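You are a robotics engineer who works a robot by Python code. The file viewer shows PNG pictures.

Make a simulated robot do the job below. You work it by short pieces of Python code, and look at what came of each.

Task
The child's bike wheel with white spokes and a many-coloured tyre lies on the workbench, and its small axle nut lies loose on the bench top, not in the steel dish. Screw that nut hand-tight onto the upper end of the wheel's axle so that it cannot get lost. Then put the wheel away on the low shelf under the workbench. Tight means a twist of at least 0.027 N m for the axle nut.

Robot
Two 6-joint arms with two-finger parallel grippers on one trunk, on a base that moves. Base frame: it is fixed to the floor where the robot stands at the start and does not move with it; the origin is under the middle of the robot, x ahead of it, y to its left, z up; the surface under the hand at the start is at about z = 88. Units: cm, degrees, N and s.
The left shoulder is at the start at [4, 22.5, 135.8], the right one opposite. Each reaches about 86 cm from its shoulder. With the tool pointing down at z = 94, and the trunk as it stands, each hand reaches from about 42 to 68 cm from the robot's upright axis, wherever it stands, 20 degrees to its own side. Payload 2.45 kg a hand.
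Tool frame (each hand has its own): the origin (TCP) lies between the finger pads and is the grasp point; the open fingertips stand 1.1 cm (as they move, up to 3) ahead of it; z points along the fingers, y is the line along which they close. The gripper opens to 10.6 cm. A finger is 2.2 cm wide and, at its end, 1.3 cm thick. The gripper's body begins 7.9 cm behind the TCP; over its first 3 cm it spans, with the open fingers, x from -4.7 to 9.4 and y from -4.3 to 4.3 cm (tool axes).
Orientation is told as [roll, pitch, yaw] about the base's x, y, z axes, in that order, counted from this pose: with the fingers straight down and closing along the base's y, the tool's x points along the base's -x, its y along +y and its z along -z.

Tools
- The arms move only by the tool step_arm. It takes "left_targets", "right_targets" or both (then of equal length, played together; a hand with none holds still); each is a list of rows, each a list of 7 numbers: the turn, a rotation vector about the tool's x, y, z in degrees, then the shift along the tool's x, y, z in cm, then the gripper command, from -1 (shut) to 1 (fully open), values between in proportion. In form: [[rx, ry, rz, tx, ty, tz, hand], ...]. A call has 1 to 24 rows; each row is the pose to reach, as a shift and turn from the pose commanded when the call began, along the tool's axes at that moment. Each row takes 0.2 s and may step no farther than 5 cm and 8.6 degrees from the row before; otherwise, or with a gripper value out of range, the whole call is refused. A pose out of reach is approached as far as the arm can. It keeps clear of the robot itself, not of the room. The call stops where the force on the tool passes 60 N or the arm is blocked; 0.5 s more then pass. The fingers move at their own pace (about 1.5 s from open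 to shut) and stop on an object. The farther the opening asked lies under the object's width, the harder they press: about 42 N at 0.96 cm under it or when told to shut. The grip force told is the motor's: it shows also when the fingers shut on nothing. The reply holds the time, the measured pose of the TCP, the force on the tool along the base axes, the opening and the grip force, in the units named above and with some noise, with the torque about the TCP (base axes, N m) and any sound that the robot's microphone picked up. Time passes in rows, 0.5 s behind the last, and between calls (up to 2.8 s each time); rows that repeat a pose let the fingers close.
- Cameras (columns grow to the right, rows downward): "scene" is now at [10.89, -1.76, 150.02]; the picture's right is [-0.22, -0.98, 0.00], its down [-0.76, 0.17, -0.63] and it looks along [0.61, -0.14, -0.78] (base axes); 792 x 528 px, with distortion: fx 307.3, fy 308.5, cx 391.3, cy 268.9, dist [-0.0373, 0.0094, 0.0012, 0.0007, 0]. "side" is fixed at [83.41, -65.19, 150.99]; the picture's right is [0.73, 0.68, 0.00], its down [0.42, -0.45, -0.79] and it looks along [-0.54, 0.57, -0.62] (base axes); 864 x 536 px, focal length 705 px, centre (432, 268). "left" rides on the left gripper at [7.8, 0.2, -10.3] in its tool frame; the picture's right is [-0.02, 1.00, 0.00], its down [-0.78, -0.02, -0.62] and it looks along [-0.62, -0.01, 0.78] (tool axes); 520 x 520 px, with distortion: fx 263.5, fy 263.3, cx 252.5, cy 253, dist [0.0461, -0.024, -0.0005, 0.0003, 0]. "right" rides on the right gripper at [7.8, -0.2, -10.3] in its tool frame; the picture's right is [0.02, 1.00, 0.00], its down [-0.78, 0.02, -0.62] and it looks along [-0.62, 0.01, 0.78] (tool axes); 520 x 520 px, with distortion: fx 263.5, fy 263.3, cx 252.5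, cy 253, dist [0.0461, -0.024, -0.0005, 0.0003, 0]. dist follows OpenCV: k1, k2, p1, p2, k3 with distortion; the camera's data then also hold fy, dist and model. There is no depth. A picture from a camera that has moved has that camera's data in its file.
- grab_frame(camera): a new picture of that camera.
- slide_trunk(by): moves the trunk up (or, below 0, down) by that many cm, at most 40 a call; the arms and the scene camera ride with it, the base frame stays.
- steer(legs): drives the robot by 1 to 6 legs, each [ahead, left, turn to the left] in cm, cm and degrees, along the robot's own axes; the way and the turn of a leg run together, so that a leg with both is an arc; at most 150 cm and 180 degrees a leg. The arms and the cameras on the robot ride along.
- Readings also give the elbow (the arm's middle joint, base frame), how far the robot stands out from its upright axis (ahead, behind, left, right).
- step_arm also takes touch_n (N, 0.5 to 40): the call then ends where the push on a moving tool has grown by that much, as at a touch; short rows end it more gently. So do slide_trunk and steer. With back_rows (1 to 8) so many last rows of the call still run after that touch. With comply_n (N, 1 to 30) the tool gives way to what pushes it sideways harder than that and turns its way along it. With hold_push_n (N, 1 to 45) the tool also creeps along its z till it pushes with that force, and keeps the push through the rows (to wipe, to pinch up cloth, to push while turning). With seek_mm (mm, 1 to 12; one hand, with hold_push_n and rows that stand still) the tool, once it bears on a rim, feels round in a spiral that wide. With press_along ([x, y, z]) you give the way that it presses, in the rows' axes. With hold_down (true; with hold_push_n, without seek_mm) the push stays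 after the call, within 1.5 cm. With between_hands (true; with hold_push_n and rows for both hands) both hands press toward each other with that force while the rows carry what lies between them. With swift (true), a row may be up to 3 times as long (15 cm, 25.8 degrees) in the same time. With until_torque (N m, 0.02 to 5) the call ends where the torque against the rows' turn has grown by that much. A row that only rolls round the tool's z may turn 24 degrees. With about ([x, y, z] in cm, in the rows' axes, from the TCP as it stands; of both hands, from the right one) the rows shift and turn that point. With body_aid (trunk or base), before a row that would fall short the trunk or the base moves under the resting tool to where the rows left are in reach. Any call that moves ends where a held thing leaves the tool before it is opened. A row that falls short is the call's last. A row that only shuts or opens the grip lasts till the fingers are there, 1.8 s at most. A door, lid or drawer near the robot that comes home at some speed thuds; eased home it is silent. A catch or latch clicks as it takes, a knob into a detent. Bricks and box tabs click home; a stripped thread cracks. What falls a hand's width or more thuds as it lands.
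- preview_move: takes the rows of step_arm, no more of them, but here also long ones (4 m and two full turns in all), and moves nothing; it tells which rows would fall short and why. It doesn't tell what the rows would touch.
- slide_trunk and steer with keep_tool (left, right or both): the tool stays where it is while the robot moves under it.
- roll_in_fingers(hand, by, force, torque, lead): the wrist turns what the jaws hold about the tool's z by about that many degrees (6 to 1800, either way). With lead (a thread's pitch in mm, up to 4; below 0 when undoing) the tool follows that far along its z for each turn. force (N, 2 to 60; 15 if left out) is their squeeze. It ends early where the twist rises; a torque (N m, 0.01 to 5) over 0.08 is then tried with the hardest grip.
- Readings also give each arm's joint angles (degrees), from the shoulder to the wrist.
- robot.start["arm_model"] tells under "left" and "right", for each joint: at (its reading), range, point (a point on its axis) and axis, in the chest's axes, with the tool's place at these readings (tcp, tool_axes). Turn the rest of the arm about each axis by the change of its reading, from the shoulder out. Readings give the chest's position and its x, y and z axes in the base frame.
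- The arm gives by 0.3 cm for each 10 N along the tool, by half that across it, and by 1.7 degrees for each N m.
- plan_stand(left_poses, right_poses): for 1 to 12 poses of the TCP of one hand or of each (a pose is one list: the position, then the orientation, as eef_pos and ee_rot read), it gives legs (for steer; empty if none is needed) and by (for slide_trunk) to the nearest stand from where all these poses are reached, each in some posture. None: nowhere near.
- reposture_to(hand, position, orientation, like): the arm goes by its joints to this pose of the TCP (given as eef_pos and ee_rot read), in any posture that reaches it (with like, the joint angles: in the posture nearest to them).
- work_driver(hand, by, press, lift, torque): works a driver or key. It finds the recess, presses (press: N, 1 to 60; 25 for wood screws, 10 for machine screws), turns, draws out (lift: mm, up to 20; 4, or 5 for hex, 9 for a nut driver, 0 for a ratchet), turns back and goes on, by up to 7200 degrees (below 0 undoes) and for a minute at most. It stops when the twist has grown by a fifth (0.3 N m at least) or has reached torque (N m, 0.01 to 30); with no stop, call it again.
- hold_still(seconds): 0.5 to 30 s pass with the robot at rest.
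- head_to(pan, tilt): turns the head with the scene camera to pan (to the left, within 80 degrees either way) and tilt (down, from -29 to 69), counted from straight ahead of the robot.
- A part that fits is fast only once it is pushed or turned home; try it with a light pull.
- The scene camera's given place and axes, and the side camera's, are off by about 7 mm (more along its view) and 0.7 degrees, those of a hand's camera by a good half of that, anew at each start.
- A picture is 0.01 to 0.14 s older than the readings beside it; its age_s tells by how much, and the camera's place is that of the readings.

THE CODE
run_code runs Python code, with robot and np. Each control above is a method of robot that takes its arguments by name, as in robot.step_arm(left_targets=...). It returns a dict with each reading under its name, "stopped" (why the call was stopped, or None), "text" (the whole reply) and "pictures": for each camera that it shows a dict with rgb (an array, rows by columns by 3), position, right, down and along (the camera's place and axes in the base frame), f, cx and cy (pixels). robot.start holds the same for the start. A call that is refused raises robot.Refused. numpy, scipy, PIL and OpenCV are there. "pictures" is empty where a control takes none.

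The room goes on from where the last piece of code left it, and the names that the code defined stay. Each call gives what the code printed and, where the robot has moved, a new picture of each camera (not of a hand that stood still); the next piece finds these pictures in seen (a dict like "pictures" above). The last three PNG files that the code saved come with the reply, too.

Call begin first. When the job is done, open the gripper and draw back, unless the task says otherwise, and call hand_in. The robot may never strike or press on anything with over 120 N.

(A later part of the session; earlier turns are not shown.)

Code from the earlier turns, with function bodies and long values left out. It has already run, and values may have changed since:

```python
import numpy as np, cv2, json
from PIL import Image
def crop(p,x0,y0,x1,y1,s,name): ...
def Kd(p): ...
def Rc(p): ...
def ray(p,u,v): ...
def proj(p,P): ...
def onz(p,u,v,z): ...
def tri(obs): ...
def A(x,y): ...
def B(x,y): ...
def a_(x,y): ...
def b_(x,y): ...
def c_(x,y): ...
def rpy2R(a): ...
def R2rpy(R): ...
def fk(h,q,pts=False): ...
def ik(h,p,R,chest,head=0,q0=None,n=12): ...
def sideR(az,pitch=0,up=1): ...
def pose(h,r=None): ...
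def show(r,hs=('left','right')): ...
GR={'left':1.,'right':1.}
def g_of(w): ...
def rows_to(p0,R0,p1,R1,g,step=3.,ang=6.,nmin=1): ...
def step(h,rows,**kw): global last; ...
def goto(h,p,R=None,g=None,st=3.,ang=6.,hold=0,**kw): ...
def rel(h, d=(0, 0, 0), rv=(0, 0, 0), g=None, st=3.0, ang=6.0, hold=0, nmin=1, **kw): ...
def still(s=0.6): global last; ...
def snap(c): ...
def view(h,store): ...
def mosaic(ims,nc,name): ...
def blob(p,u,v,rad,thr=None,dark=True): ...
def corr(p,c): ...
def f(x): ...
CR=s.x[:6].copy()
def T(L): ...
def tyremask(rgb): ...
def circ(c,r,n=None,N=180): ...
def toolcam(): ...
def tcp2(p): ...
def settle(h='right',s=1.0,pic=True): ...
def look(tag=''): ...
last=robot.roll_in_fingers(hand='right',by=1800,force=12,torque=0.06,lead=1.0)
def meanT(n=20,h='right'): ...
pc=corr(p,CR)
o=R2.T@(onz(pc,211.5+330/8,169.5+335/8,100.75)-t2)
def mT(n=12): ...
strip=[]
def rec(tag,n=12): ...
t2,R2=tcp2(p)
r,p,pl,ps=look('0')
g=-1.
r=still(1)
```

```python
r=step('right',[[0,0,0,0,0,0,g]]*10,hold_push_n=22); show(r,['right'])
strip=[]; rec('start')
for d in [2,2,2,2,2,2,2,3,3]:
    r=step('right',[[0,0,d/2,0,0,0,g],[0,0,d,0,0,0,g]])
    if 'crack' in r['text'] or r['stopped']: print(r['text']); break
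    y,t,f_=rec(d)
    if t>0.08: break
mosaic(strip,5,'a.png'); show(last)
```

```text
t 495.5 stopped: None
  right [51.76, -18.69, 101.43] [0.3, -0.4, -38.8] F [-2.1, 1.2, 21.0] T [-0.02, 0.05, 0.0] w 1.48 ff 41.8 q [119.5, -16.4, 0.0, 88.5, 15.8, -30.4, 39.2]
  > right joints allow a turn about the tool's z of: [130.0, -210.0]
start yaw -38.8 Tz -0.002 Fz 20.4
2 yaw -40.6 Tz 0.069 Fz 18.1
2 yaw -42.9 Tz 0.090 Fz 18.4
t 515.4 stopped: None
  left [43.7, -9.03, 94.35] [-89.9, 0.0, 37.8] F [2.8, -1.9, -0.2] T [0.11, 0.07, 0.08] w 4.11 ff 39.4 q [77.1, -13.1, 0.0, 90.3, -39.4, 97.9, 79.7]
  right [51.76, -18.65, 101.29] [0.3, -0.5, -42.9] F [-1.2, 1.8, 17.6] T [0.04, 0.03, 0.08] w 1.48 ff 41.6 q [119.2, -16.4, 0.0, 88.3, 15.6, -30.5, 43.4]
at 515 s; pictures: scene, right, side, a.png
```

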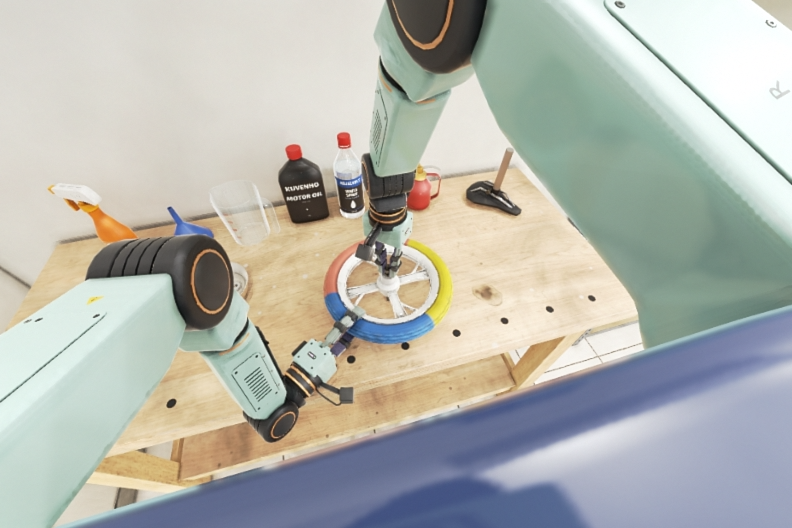

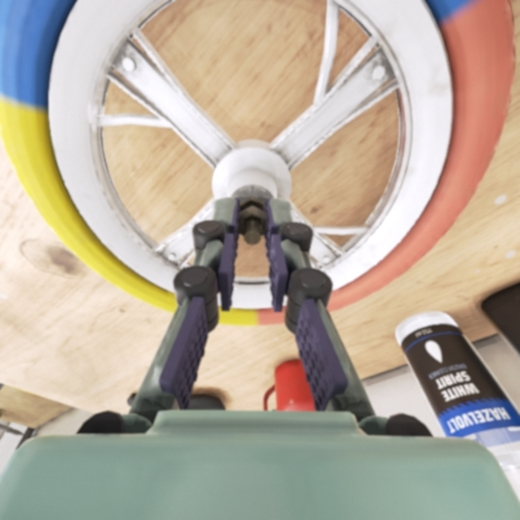

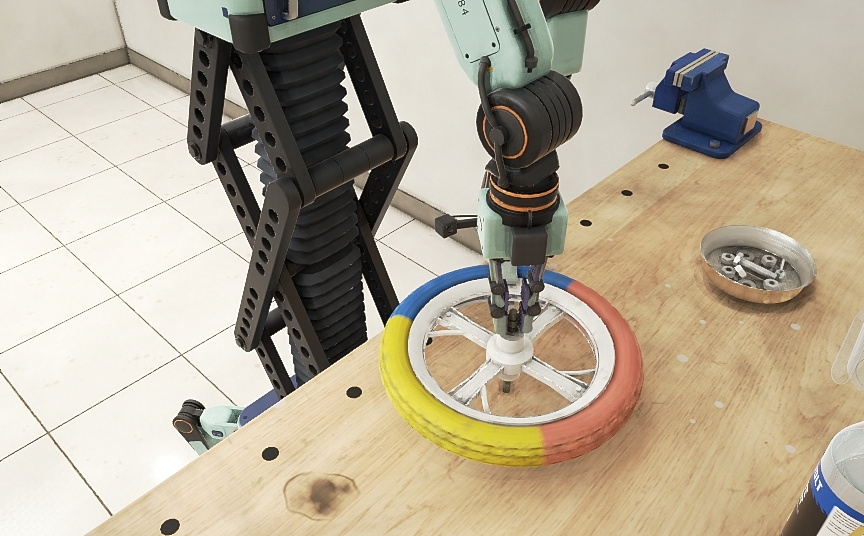

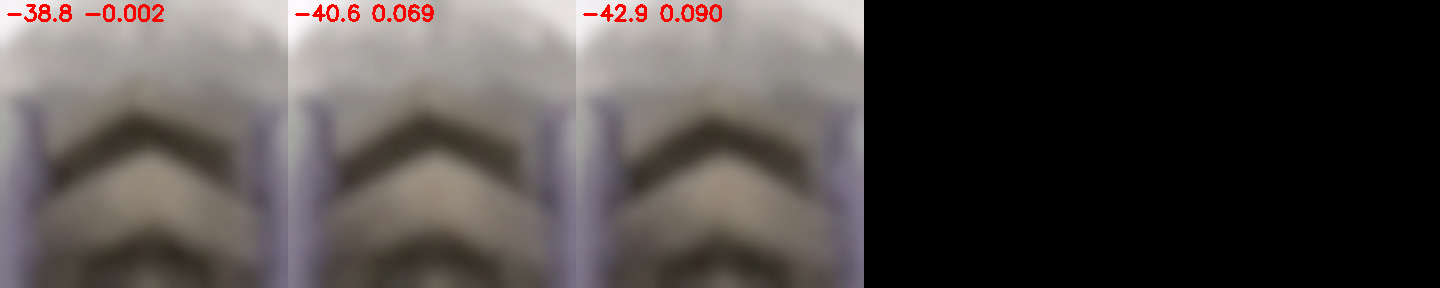

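```python
r=step('right',[[0,0,0,0,0,-0.1*i,g] for i in range(1,7)]); r=still(0.6); print(r['right_wrist_force'])
step('right',[[0,0,0,0,0,0,g_of(3.2)]]*5); g=GR['right']
r=rel('right',[0,0,1.0],st=0.5)
r,p,pl,ps=look('0')
r=rel('right',[0,0,9],st=1.5)
r,p2,pl2,ps2=look('1')
r=goto('right',[38,-42,119],rpy2R([0,0,0]),st=3); show(r)
```

```text
[0.5, -1.0, 6.0]
t 521.2 stopped: None
  left [43.73, -8.99, 94.3] [-90.0, 0.2, 37.6] F [0.0, 0.3, 0.0] T [0.03, 0.0, 0.0] w 4.11 ff 39.8 q [77.0, -13.0, 0.0, 90.3, -39.8, 98.1, 79.6]
  right [51.83, -18.62, 102.06] [-0.3, 0.0, -42.9] F [-0.1, -0.3, 0.1] T [-0.03, 0.02, 0.0] w 3.16 ff 0.1 q [120.5, -16.6, 0.0, 88.9, 15.7, -31.6, 43.4]
tcp2 [ 51.777 -18.683 102.097] [ -0.142  -0.124 -42.804]
t 523.7 stopped: None
  left [43.73, -8.99, 94.3] [-90.0, 0.2, 37.6] F [-0.9, -0.1, -0.5] T [-0.02, 0.02, -0.06] w 4.11 ff 40.0 q [77.0, -13.0, 0.0, 90.3, -39.8, 98.1, 79.6]
  right [51.69, -18.61, 108.73] [-0.3, 0.0, -42.9] F [0.3, -0.2, 0.0] T [0.0, -0.01, -0.02] w 3.16 ff 0.1 q [130.2, -17.6, 0.0, 92.5, 18.2, -37.9, 41.5]
tcp2 [ 51.656 -18.784 108.692] [ -0.238  -0.085 -42.841]
t 527.0 stopped: None
  left [43.75, -8.97, 94.29] [-90.0, 0.1, 37.6] F [-0.6, 0.0, 0.6] T [-0.03, 0.02, -0.1] w 4.11 ff 39.9 q [77.0, -12.9, 0.0, 90.2, -39.9, 98.1, 79.6]
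  right [38.01, -42.09, 119.04] [-0.1, -0.2, 0.2] F [1.1, -0.6, -0.7] T [0.0, 0.01, 0.0] w 3.16 ff 0.0 q [166.0, 45.9, 0.0, 121.7, -57.5, -55.8, 26.8]
  > right joints allow a turn about the tool's z of: [140.0, -200.0]
at 527 s; pictures: scene, right, side, a0.png, a1.png
```

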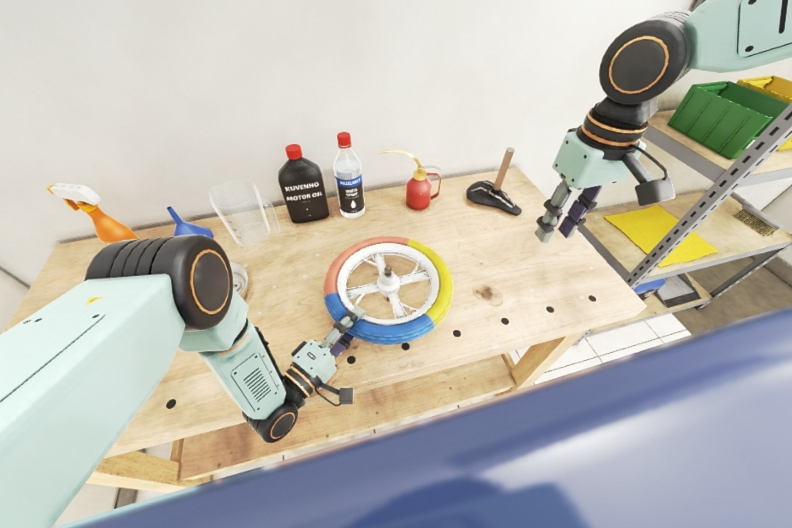

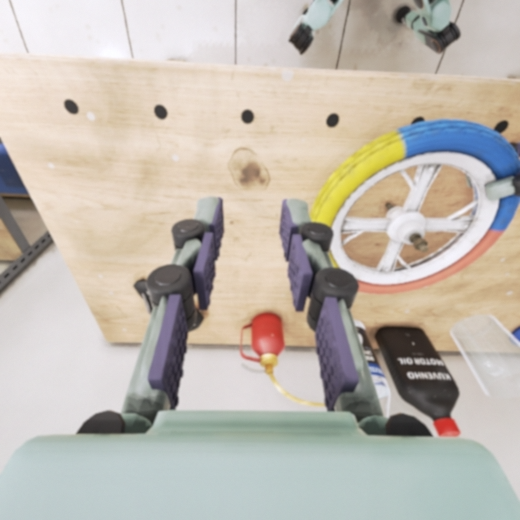

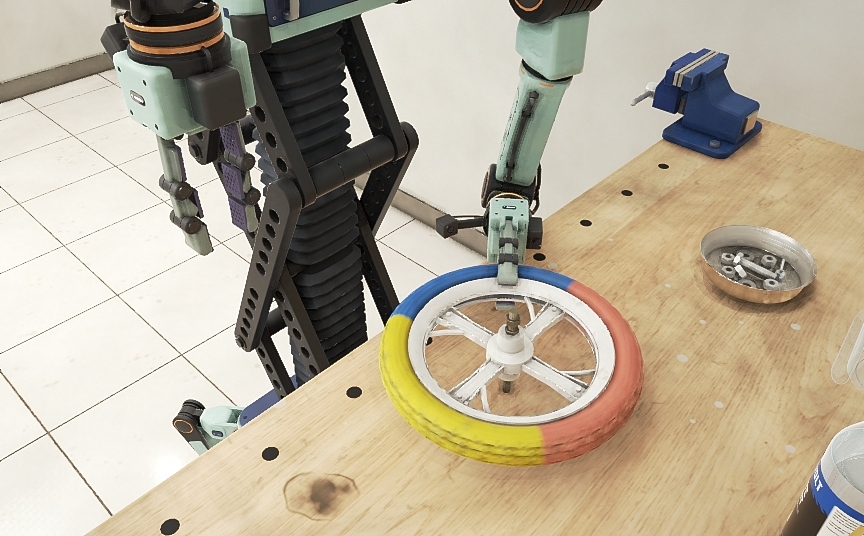

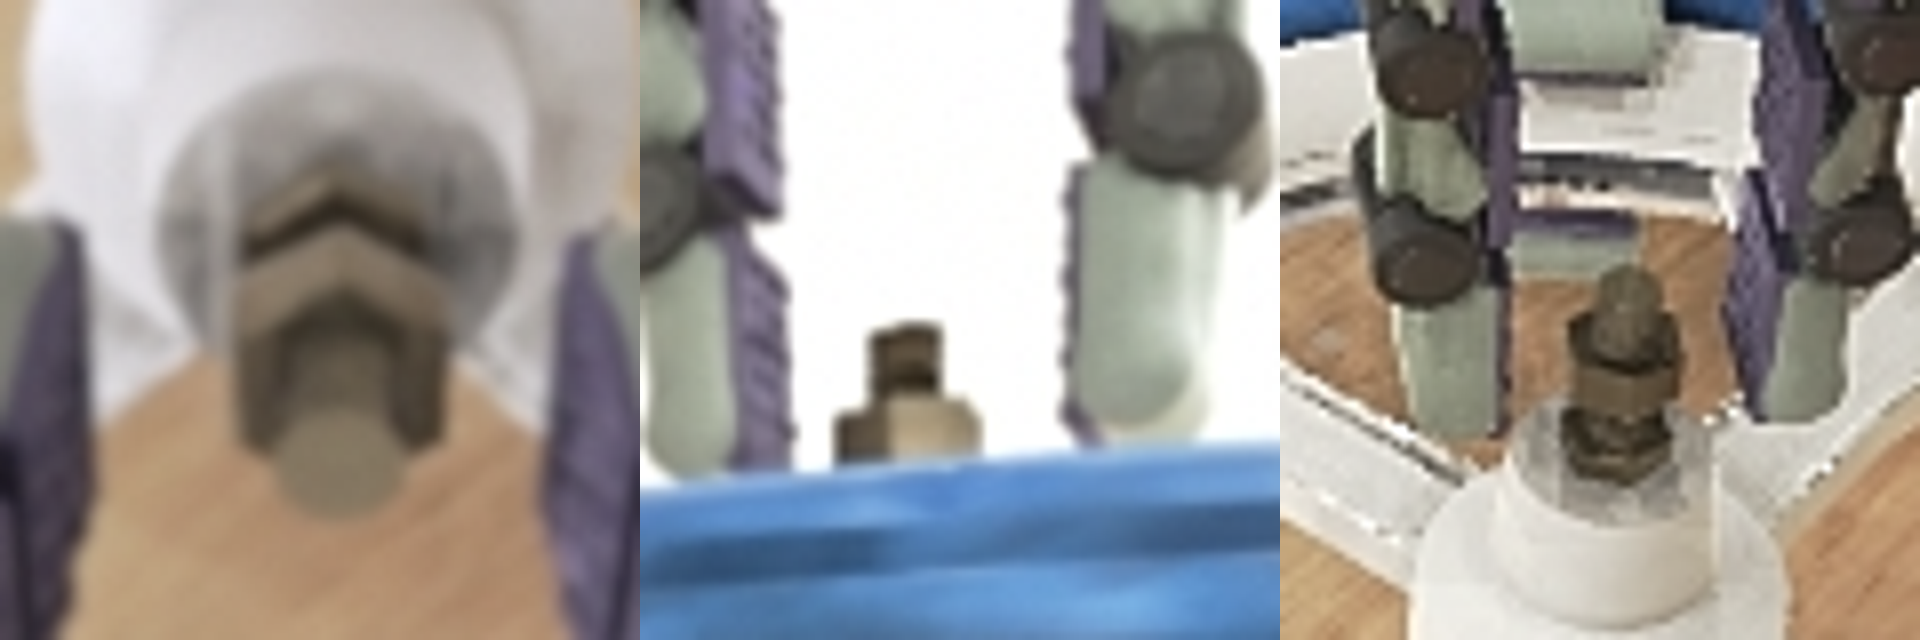

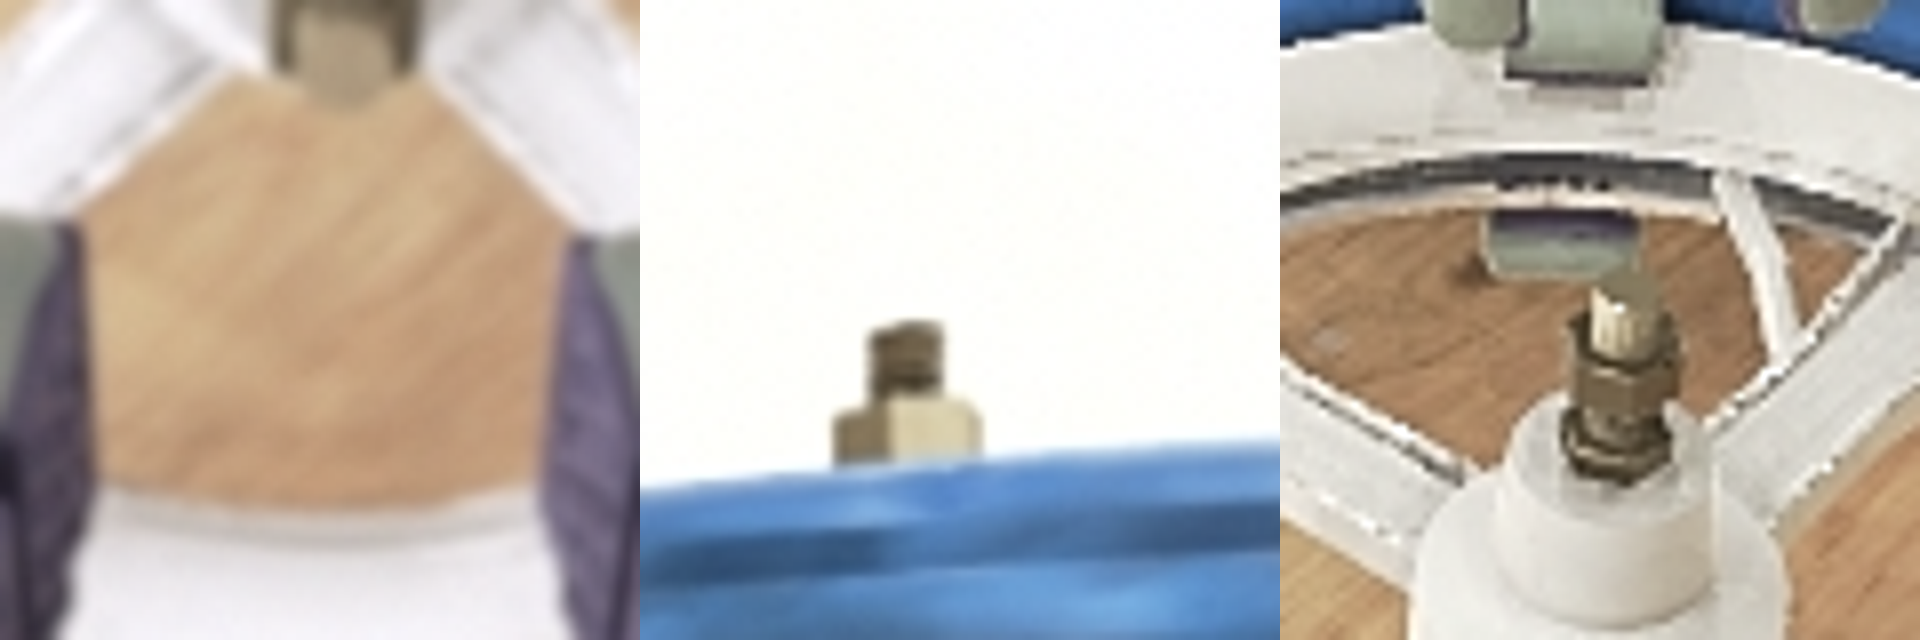

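```python
lp0=snap('left')
r=rel('left',[0,0,1.5],st=0.25); show(r,['left'])
r=still(1.5); show(r,['left']); lp1=snap('left')
r=still(4); show(r,['left']); lp2=snap('left')
mosaic([np.ascontiguousarray(cv2.resize(np.ascontiguousarray(np.rot90(x['rgb'][60:360,150:350],-1)),None,fx=2,fy=2,interpolation=cv2.INTER_CUBIC)) for x in (lp0,lp1,lp2)],3,'a.png')
```

```text
t 528.8 stopped: None
  left [43.84, -8.85, 95.84] [-88.9, 0.2, 37.6] F [-0.4, 0.2, -5.0] T [0.45, 0.47, -0.04] w 4.02 ff 40.6 q [80.3, -13.8, 0.0, 94.4, -38.8, 98.3, 79.7]
  > left joints allow a turn about the tool's z of: [250.0, -90.0]
t 530.3 stopped: None
  left [43.86, -8.85, 95.87] [-88.8, 0.2, 37.5] F [0.3, -1.2, -5.3] T [0.51, 0.52, -0.07] w 4.02 ff 41.6 q [80.4, -13.9, 0.0, 94.5, -38.8, 98.2, 79.8]
t 534.3 stopped: None
  left [43.86, -8.85, 95.87] [-88.8, 0.2, 37.5] F [-0.3, -1.6, -5.5] T [0.46, 0.46, -0.05] w 4.02 ff 41.1 q [80.4, -13.9, 0.0, 94.4, -38.8, 98.2, 79.8]
at 534 s; pictures: scene, left, side, a.png
```

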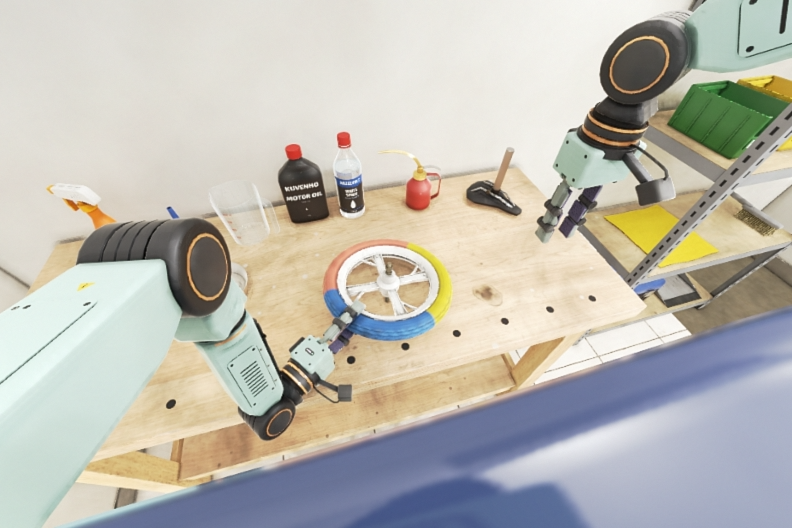

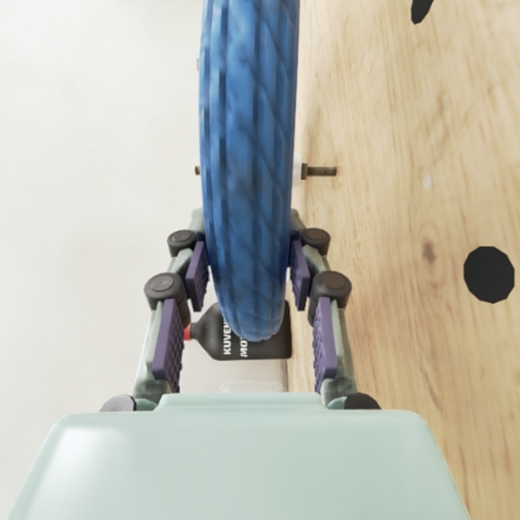

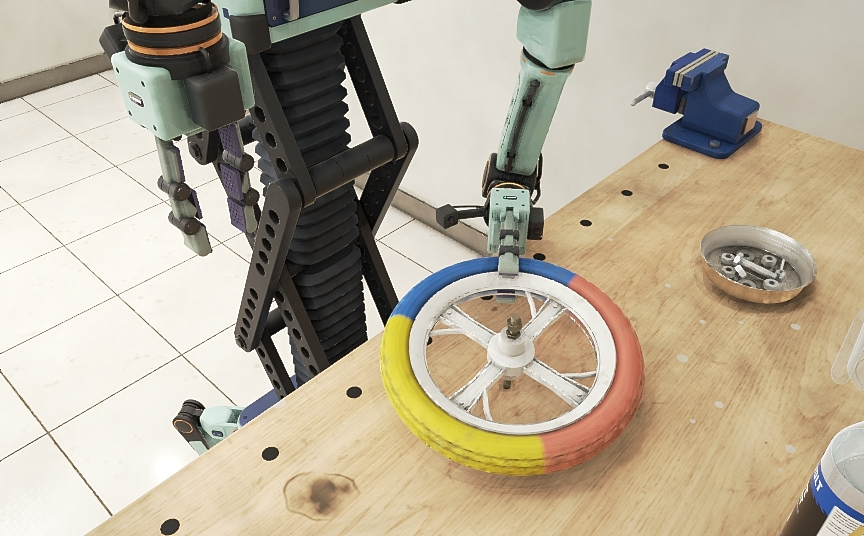

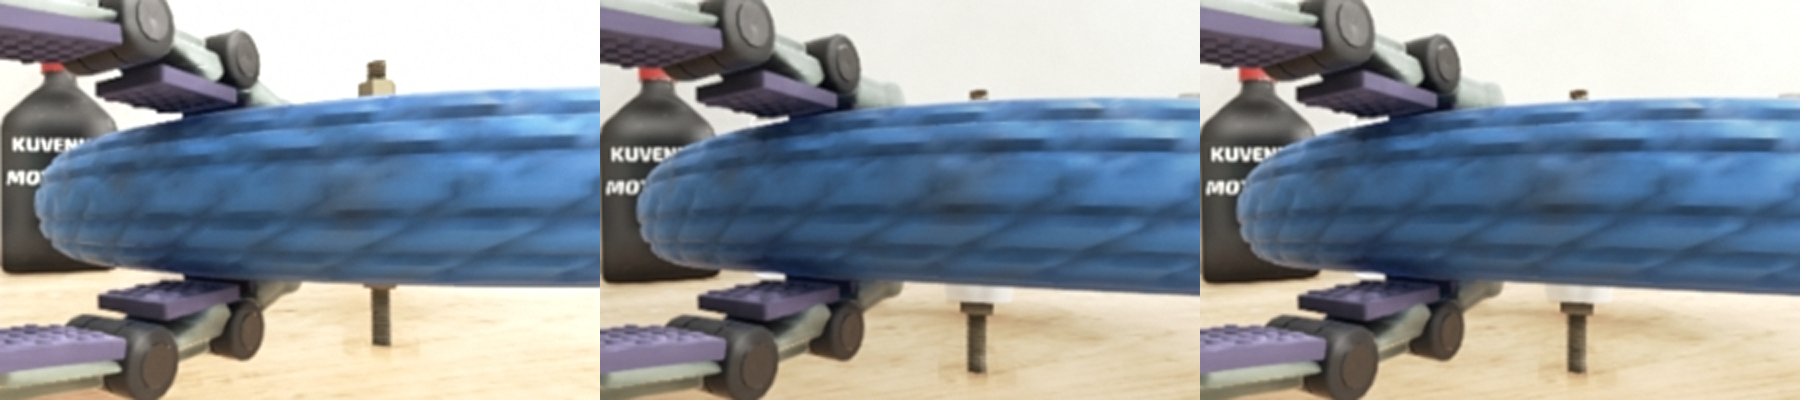

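```python
ims=[]
def lpic(x): return np.ascontiguousarray(cv2.resize(np.ascontiguousarray(np.rot90(x['rgb'][60:360,150:400],-1)),None,fx=2,fy=2,interpolation=cv2.INTER_CUBIC))
for k in range(3):
    r=rel('left',[0,0,0.7],st=0.25); r=still(2.5); show(r,['left']); ims.append(lpic(snap('left')))
    if r['stopped']: break
mosaic(ims,3,'a.png')
```

```text
t 537.9 stopped: None
  left [43.88, -8.94, 96.51] [-88.3, 0.2, 37.6] F [0.3, 1.0, -7.8] T [0.66, 0.6, -0.02] w 3.98 ff 39.5 q [81.8, -14.2, 0.0, 96.2, -38.4, 98.4, 79.8]
t 541.8 stopped: None
  left [43.79, -8.93, 97.25] [-90.2, 0.1, 37.7] F [0.4, 0.6, -7.7] T [0.75, 0.64, 0.0] w 3.98 ff 39.5 q [81.8, -14.1, 0.0, 96.4, -38.7, 100.3, 79.6]
t 546.1 stopped: None
  left [43.69, -8.73, 97.92] [-90.2, 0.1, 37.7] F [0.2, -0.1, -8.2] T [0.73, 0.64, 0.01] w 3.98 ff 38.7 q [83.3, -14.7, 0.0, 98.3, -38.2, 100.9, 79.7]
at 546 s; pictures: scene, left, side, a.png
```

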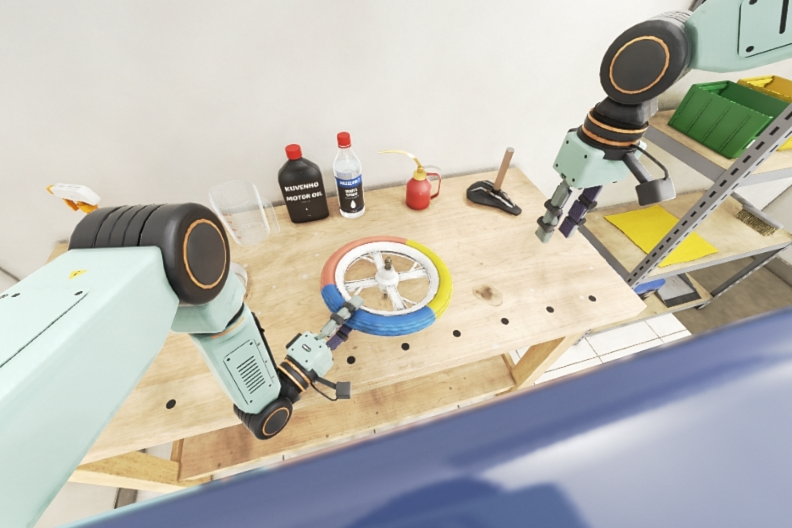

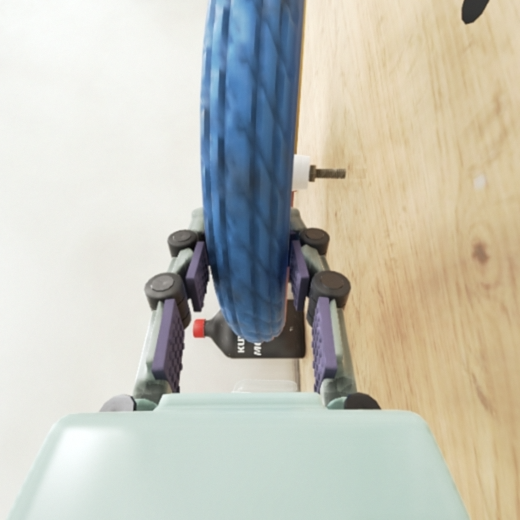

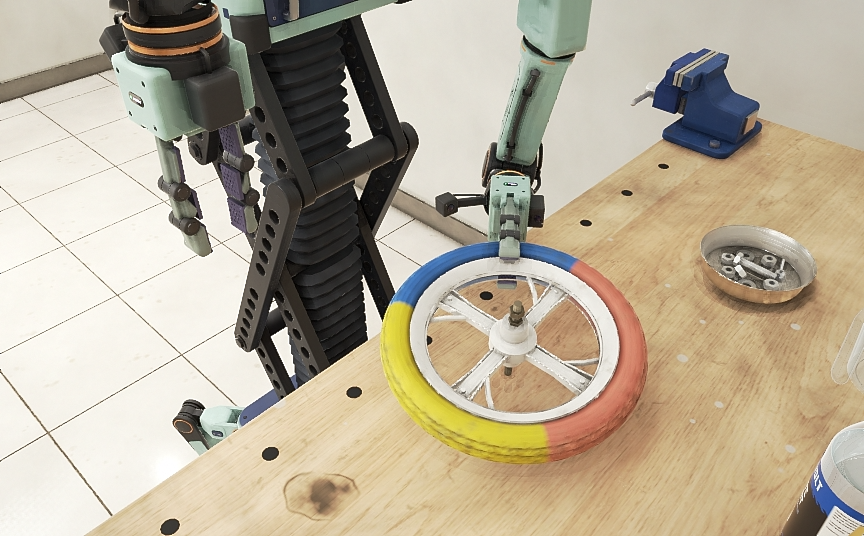

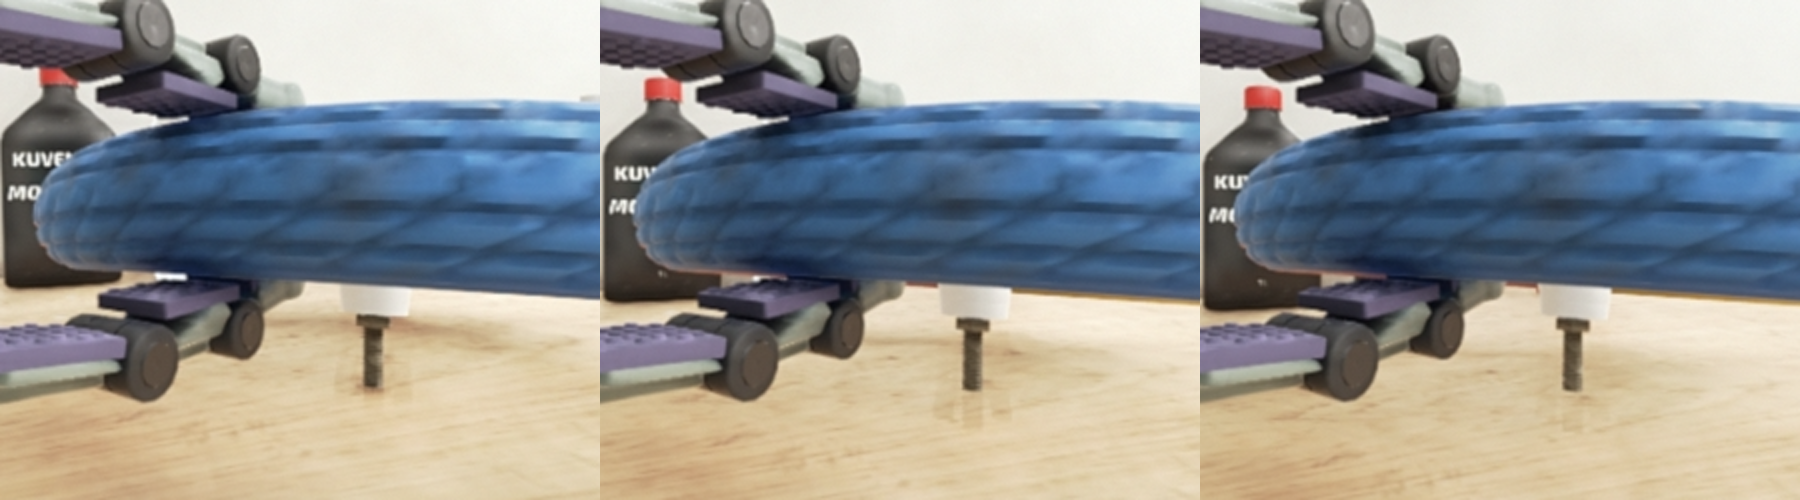

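```python
ch0=np.zeros(3)
for P,yaw in [((12,-62,-17),-40),((15,-58,-22),-30),((10,-55,-30),-40),((20,-55,-17),-30)]:
    s_=ik('right',P,rpy2R([0,0,yaw]),ch0,0,q0=last['right_joint angles'])[0]; print(P,s_,fk('right',s_[0],True)[2][[3,5]].round(1).tolist())
for rx in (-12,-8,-4):
  for zc in (90,):
    for P,pit in [((50.5,0,33.8),15),((50.5,0,42),10),((41,0,37),18),((36,0,42),15)]:
        chp=np.array([rx,-22.5,zc]); s_=ik('left',P,sideR(0,pit,-1),chp,0,q0=[65,0,0,60,0,70,90])[0]
        print(rx,P,s_,(fk('left',s_[0],True)[2][[3,5]]+chp).round(1).tolist())
```

```text
(12, -62, -17) (array([ 167.9,   85. ,    0. ,   39.5,  -74.8, -115. ,   -9.9]), np.float64(132.568)) [[7.5, -54.9, 2.1], [25.3, -81.0, 0.7]]
(15, -58, -22) (array([ 170. ,   89.7,    0. ,   75.2,  -84. , -112.5,   15.4]), np.float64(126.51)) [[7.0, -55.0, -0.4], [36.2, -66.0, -5.5]]
(10, -55, -30) (array([146.4,  90. ,   0. ,  95.8, -90. , -93.2,  45.9]), np.float64(152.477)) [[6.5, -55.0, -1.7], [32.9, -54.8, -19.2]]
(20, -55, -17) (array([ 170. ,   78.5,    0. ,   92.3,  -76.3, -107. ,   32.5]), np.float64(90.165)) [[8.1, -54.4, 5.9], [39.3, -56.1, 0.7]]
-12 (50.5, 0, 33.8) (array([53.2,  0. ,  0. , 33.8, -0. , 55.6, 90. ]), np.float64(0.0)) [[16.2, 0.0, 68.1], [29.5, 0.0, 39.4]]
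-12 (50.5, 0, 42) (array([70.9,  0. ,  0. , 62.9, -0. , 72. , 90. ]), np.float64(0.0)) [[21.8, 0.0, 76.5], [29.1, 0.0, 45.8]]
-12 (41, 0, 37) (array([68.6,  0. ,  0. , 75.5, -0. , 78.9, 90. ]), np.float64(0.0)) [[21.2, 0.0, 75.3], [20.4, 0.0, 43.7]]
-12 (36, 0, 42) (array([74.4,  0. ,  0. , 93.5, -0. , 94.1, 90. ]), np.float64(0.0)) [[22.5, 0.0, 78.4], [15.1, 0.0, 47.6]]
-8 (50.5, 0, 33.8) (array([57.7,  0. ,  0. , 49.2, -0. , 66.5, 90. ]), np.float64(0.0)) [[21.9, 0.0, 70.1], [29.5, 0.0, 39.4]]
-8 (50.5, 0, 42) (array([72.3,  0. ,  0. , 72.2, -0. , 79.9, 90. ]), np.float64(0.0)) [[26.1, 0.0, 77.3], [29.1, 0.0, 45.8]]
-8 (41, 0, 37) (array([67.9,  0. ,  0. , 81.8, -0. , 85.9, 90. ]), np.float64(0.0)) [[25.0, 0.0, 75.0], [20.4, 0.0, 43.7]]
-8 (36, 0, 42) (array([ 72.3,   0. ,   0. ,  98.2,  -0. , 100.9,  90. ]), np.float64(0.0)) [[26.1, 0.0, 77.3], [15.0, 0.0, 47.6]]
-4 (50.5, 0, 33.8) (array([59.5,  0. ,  0. , 59.4, -0. , 74.9, 90. ]), np.float64(0.0)) [[26.5, 0.0, 70.9], [29.6, 0.0, 39.4]]
-4 (50.5, 0, 42) (array([72.5,  0. ,  0. , 79.8, -0. , 87.3, 90. ]), np.float64(0.0)) [[30.1, 0.0, 77.4], [29.1, 0.0, 45.7]]
-4 (41, 0, 37) (array([66.4,  0. ,  0. , 87. , -0. , 92.6, 90. ]), np.float64(0.0)) [[28.6, 0.0, 74.2], [20.3, 0.0, 43.7]]
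-4 (36, 0, 42) (array([ 69.5,   0. ,   0. , 102. ,  -0. , 107.5,  90. ]), np.float64(0.0)) [[29.4, 0.0, 75.8], [15.0, 0.0, 47.6]]
at 546 s; pictures: none, as the robot has not moved
```

```python
for P,rp in [((28,-36,-25),(0,0,0)),((26,-38,-32),(0,0,0)),((24,-40,-38),(0,0,0)),((28,-36,-32),(0,-15,15)),((25,-34,-36),(0,-15,15))]:
    for s_ in ik('right',P,rpy2R(rp),ch0,0,n=8): print(P,rp,s_,fk('right',s_[0],True)[2][[3,5]].round(1).tolist())
r=rel('left',[0,0,4],st=0.7); r=still(1); show(r,['left']); Image.fromarray(lpic(snap('left'))).save('a.png'); print(r['stands out'])
```

```text
t 548.7 stopped: None
  left [43.7, -8.99, 101.87] [-90.2, 0.1, 37.7] F [-0.2, -0.8, -7.8] T [0.75, 0.66, 0.01] w 3.98 ff 39.4 q [90.5, -17.3, 0.0, 106.1, -35.7, 103.1, 81.2]
[45.9, 34.1, 38.9, 53.8]
at 549 s; pictures: scene, left, side, a.png
```

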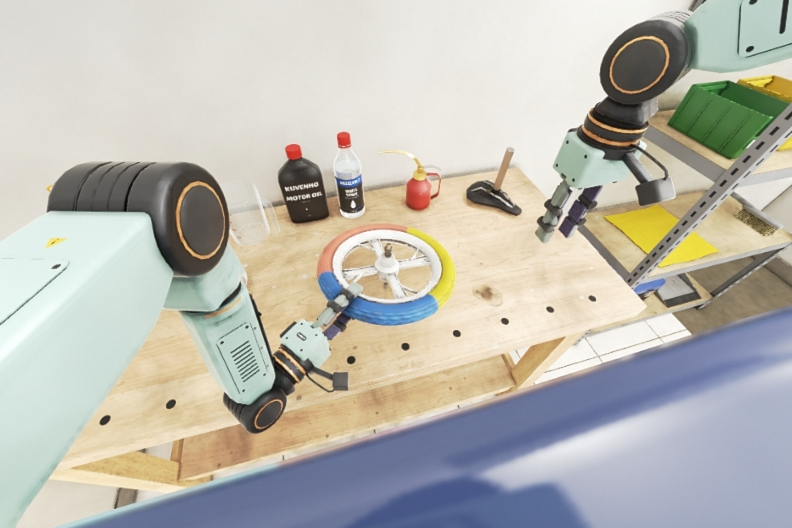

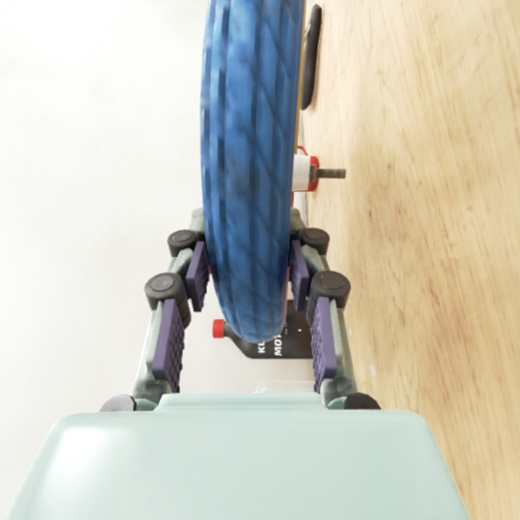

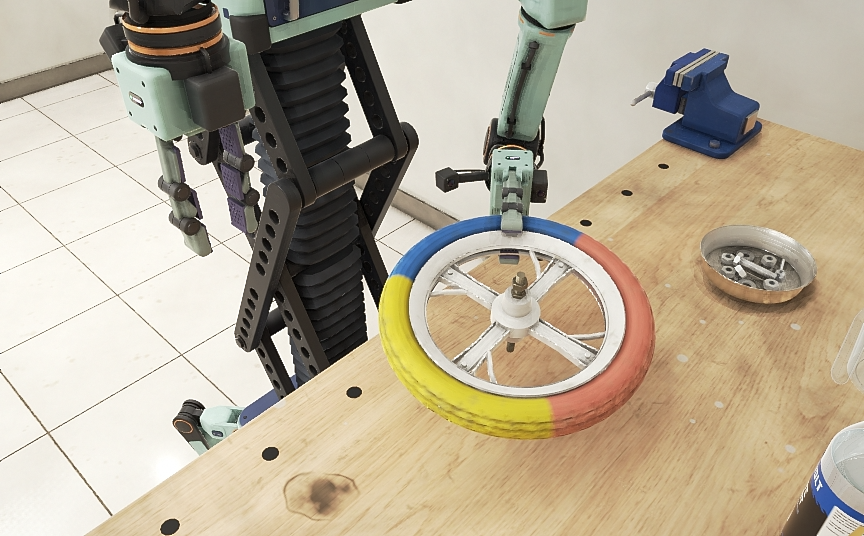

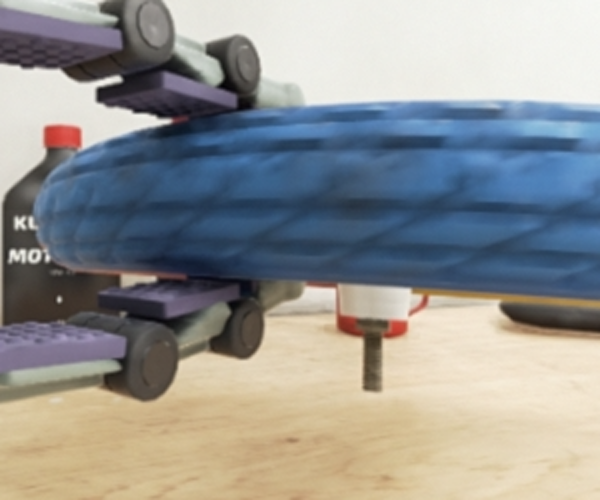

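```python
for P,rp in [((26,-38,-46),(0,0,0)),((30,-38,-42),(0,-20,0)),((32,-36,-42),(0,-45,0)),((34,-34,-40),(0,-65,0)),((30,-40,-20),(0,0,0)),((30,-44,-24),(0,0,0))]:
    for s_ in ik('right',P,rpy2R(rp),ch0,0,n=8): print(P,rp,s_,fk('right',s_[0],True)[2][[3,5]].round(1).tolist())
last=robot.steer(legs=[[-12,0,0]]); show(last,['left']); r=still(1); show(r,['left']); Image.fromarray(lpic(snap('left'))).save('a.png'); print(r['robot x, y, heading'])
```

```text
(26, -38, -46) (0, 0, 0) (array([ 114.8,   57.7,    0. ,  122.1, -129.6,  -27.4,   77.8]), np.float64(0.0)) [[21.0, -50.0, 4.6], [26.0, -38.0, -24.3]]
(26, -38, -46) (0, 0, 0) (array([ 114.8,   57.7,    0. ,  122.1,   50.4,   27.3, -102.2]), np.float64(0.0)) [[21.0, -50.0, 4.6], [26.0, -38.0, -24.3]]
(32, -36, -42) (0, -45, 0) (array([ 125.8,  111.5,    0. ,  130.1,  -14.1,   37.6, -100.5]), np.float64(0.0)) [[-3.9, -52.7, -9.4], [16.7, -36.0, -26.7]]
(32, -36, -42) (0, -45, 0) (array([105. ,  68.4,   0. , 130.1, -33.7,  57.1, -45.5]), np.float64(0.0)) [[16.3, -52.7, 0.2], [16.7, -36.0, -26.6]]
(32, -36, -42) (0, -45, 0) (array([105. ,  68.5,   0. , 130.1, 146.3, -57.1, 134.4]), np.float64(0.0)) [[16.3, -52.7, 0.2], [16.7, -36.0, -26.7]]
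(34, -34, -40) (0, -65, 0) (array([ 87.2,  44.2,   0. , 125.9, -40.3,  94.8, -24.2]), np.float64(0.0)) [[27.1, -45.2, -4.1], [14.3, -34.0, -30.8]]
(34, -34, -40) (0, -65, 0) (array([129.9, 135.8,   0. , 125.9, -46.3,  24.2, -95. ]), np.float64(0.0)) [[-11.9, -45.2, -17.2], [14.4, -34.0, -30.8]]
(34, -34, -40) (0, -65, 0) (array([129.9, 135.8,   0. , 125.9, 133.7, -24.2,  85. ]), np.float64(0.0)) [[-11.9, -45.2, -17.2], [14.4, -34.0, -30.8]]
(34, -34, -40) (0, -65, 0) (array([ 87.2,  44.2,   0. , 125.9, 139.6, -94.8, 155.8]), np.float64(0.0)) [[27.1, -45.2, -4.1], [14.3, -34.0, -30.8]]
t 551.8 stopped: None
  left [31.8, -8.88, 101.91] [-89.8, 0.3, 37.5] F [0.1, -0.3, -8.0] T [0.7, 0.68, -0.01] w 3.93 ff 39.0 q [90.7, -17.4, 0.0, 106.4, -35.7, 102.8, 81.3]
t 552.8 stopped: None
  left [31.53, -8.76, 101.93] [-89.9, 0.2, 37.6] F [-0.5, -0.6, -7.9] T [0.74, 0.63, 0.01] w 3.93 ff 38.9 q [90.6, -17.3, 0.0, 106.3, -35.8, 102.9, 81.2]
[-11.94, -5.98, -0.4]
at 553 s; pictures: scene, right, left, side, a.png
```

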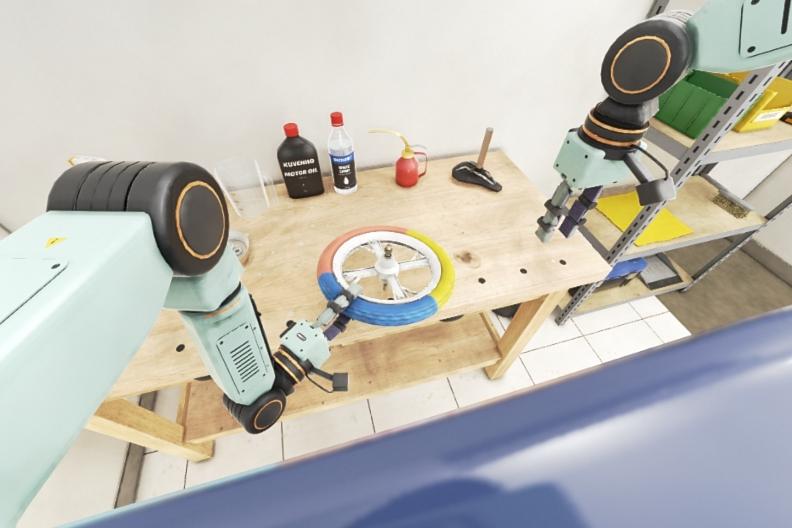

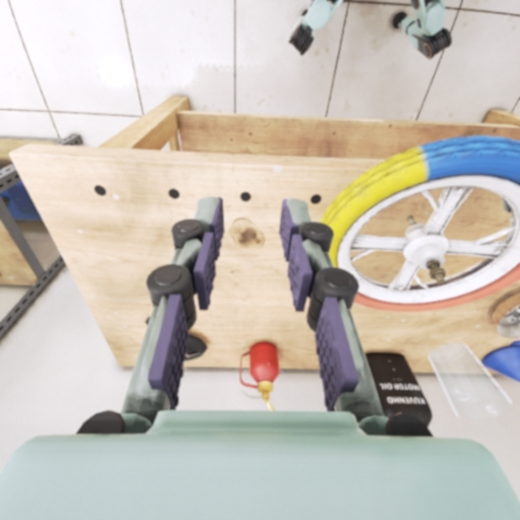

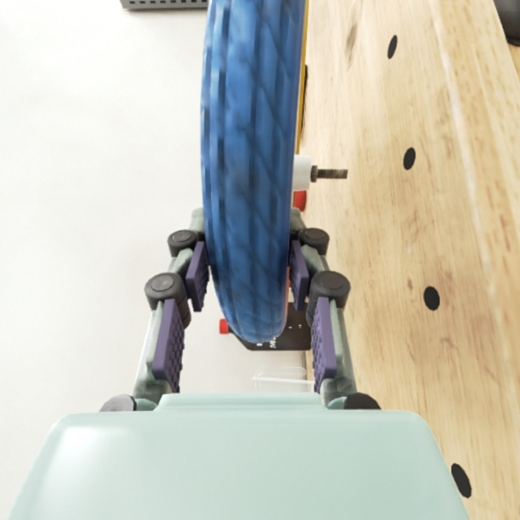

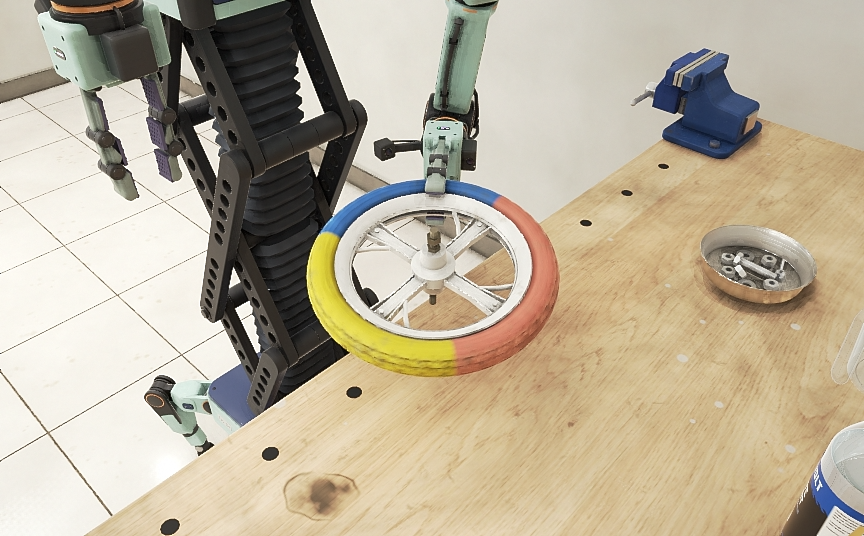

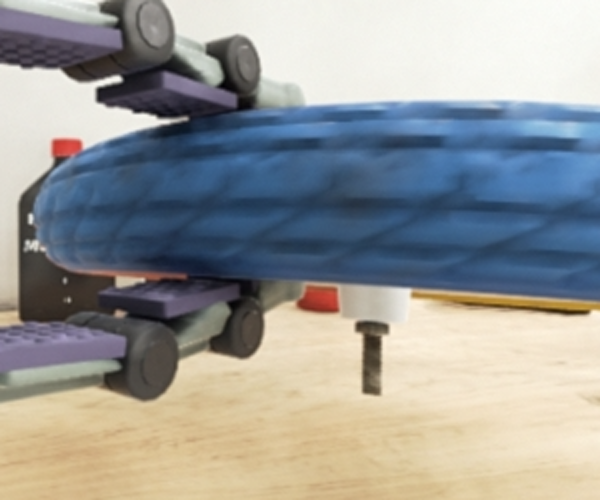

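```python
last=robot.steer(legs=[[-28,0,0]]); r=still(1); show(r,['left']); a=lpic(snap('left')); print(r['robot x, y, heading'])
ch=np.array(r['chest position'])
if r['left_wrist_force'][2]<-6 and ch[0]<-37:
    r=goto('left',ch+[46,6,-37],sideR(-35,30,-1),st=1.2,ang=2.5); show(r,['left'])
    r=still(1); mosaic([a,lpic(snap('left'))],2,'a.png')
```

```text
t 558.9 stopped: None
  left [3.49, -8.48, 101.77] [-89.8, 0.3, 37.7] F [-0.3, 0.3, -8.1] T [0.78, 0.65, 0.02] w 3.93 ff 38.9 q [90.4, -17.2, 0.0, 106.1, -35.8, 102.8, 81.2]
[-39.63, -6.0, -0.2]
t 562.3 stopped: None
  left [6.51, 0.04, 99.03] [-60.2, 0.2, 54.8] F [0.0, -0.6, -7.8] T [0.39, 0.66, -0.02] w 3.93 ff 38.1 q [105.0, -16.2, 0.0, 119.2, -19.2, 75.6, 89.0]
  > left joints allow a turn about the tool's z of: [260.0, -80.0]
at 563 s; pictures: scene, right, left, side, a.png
```

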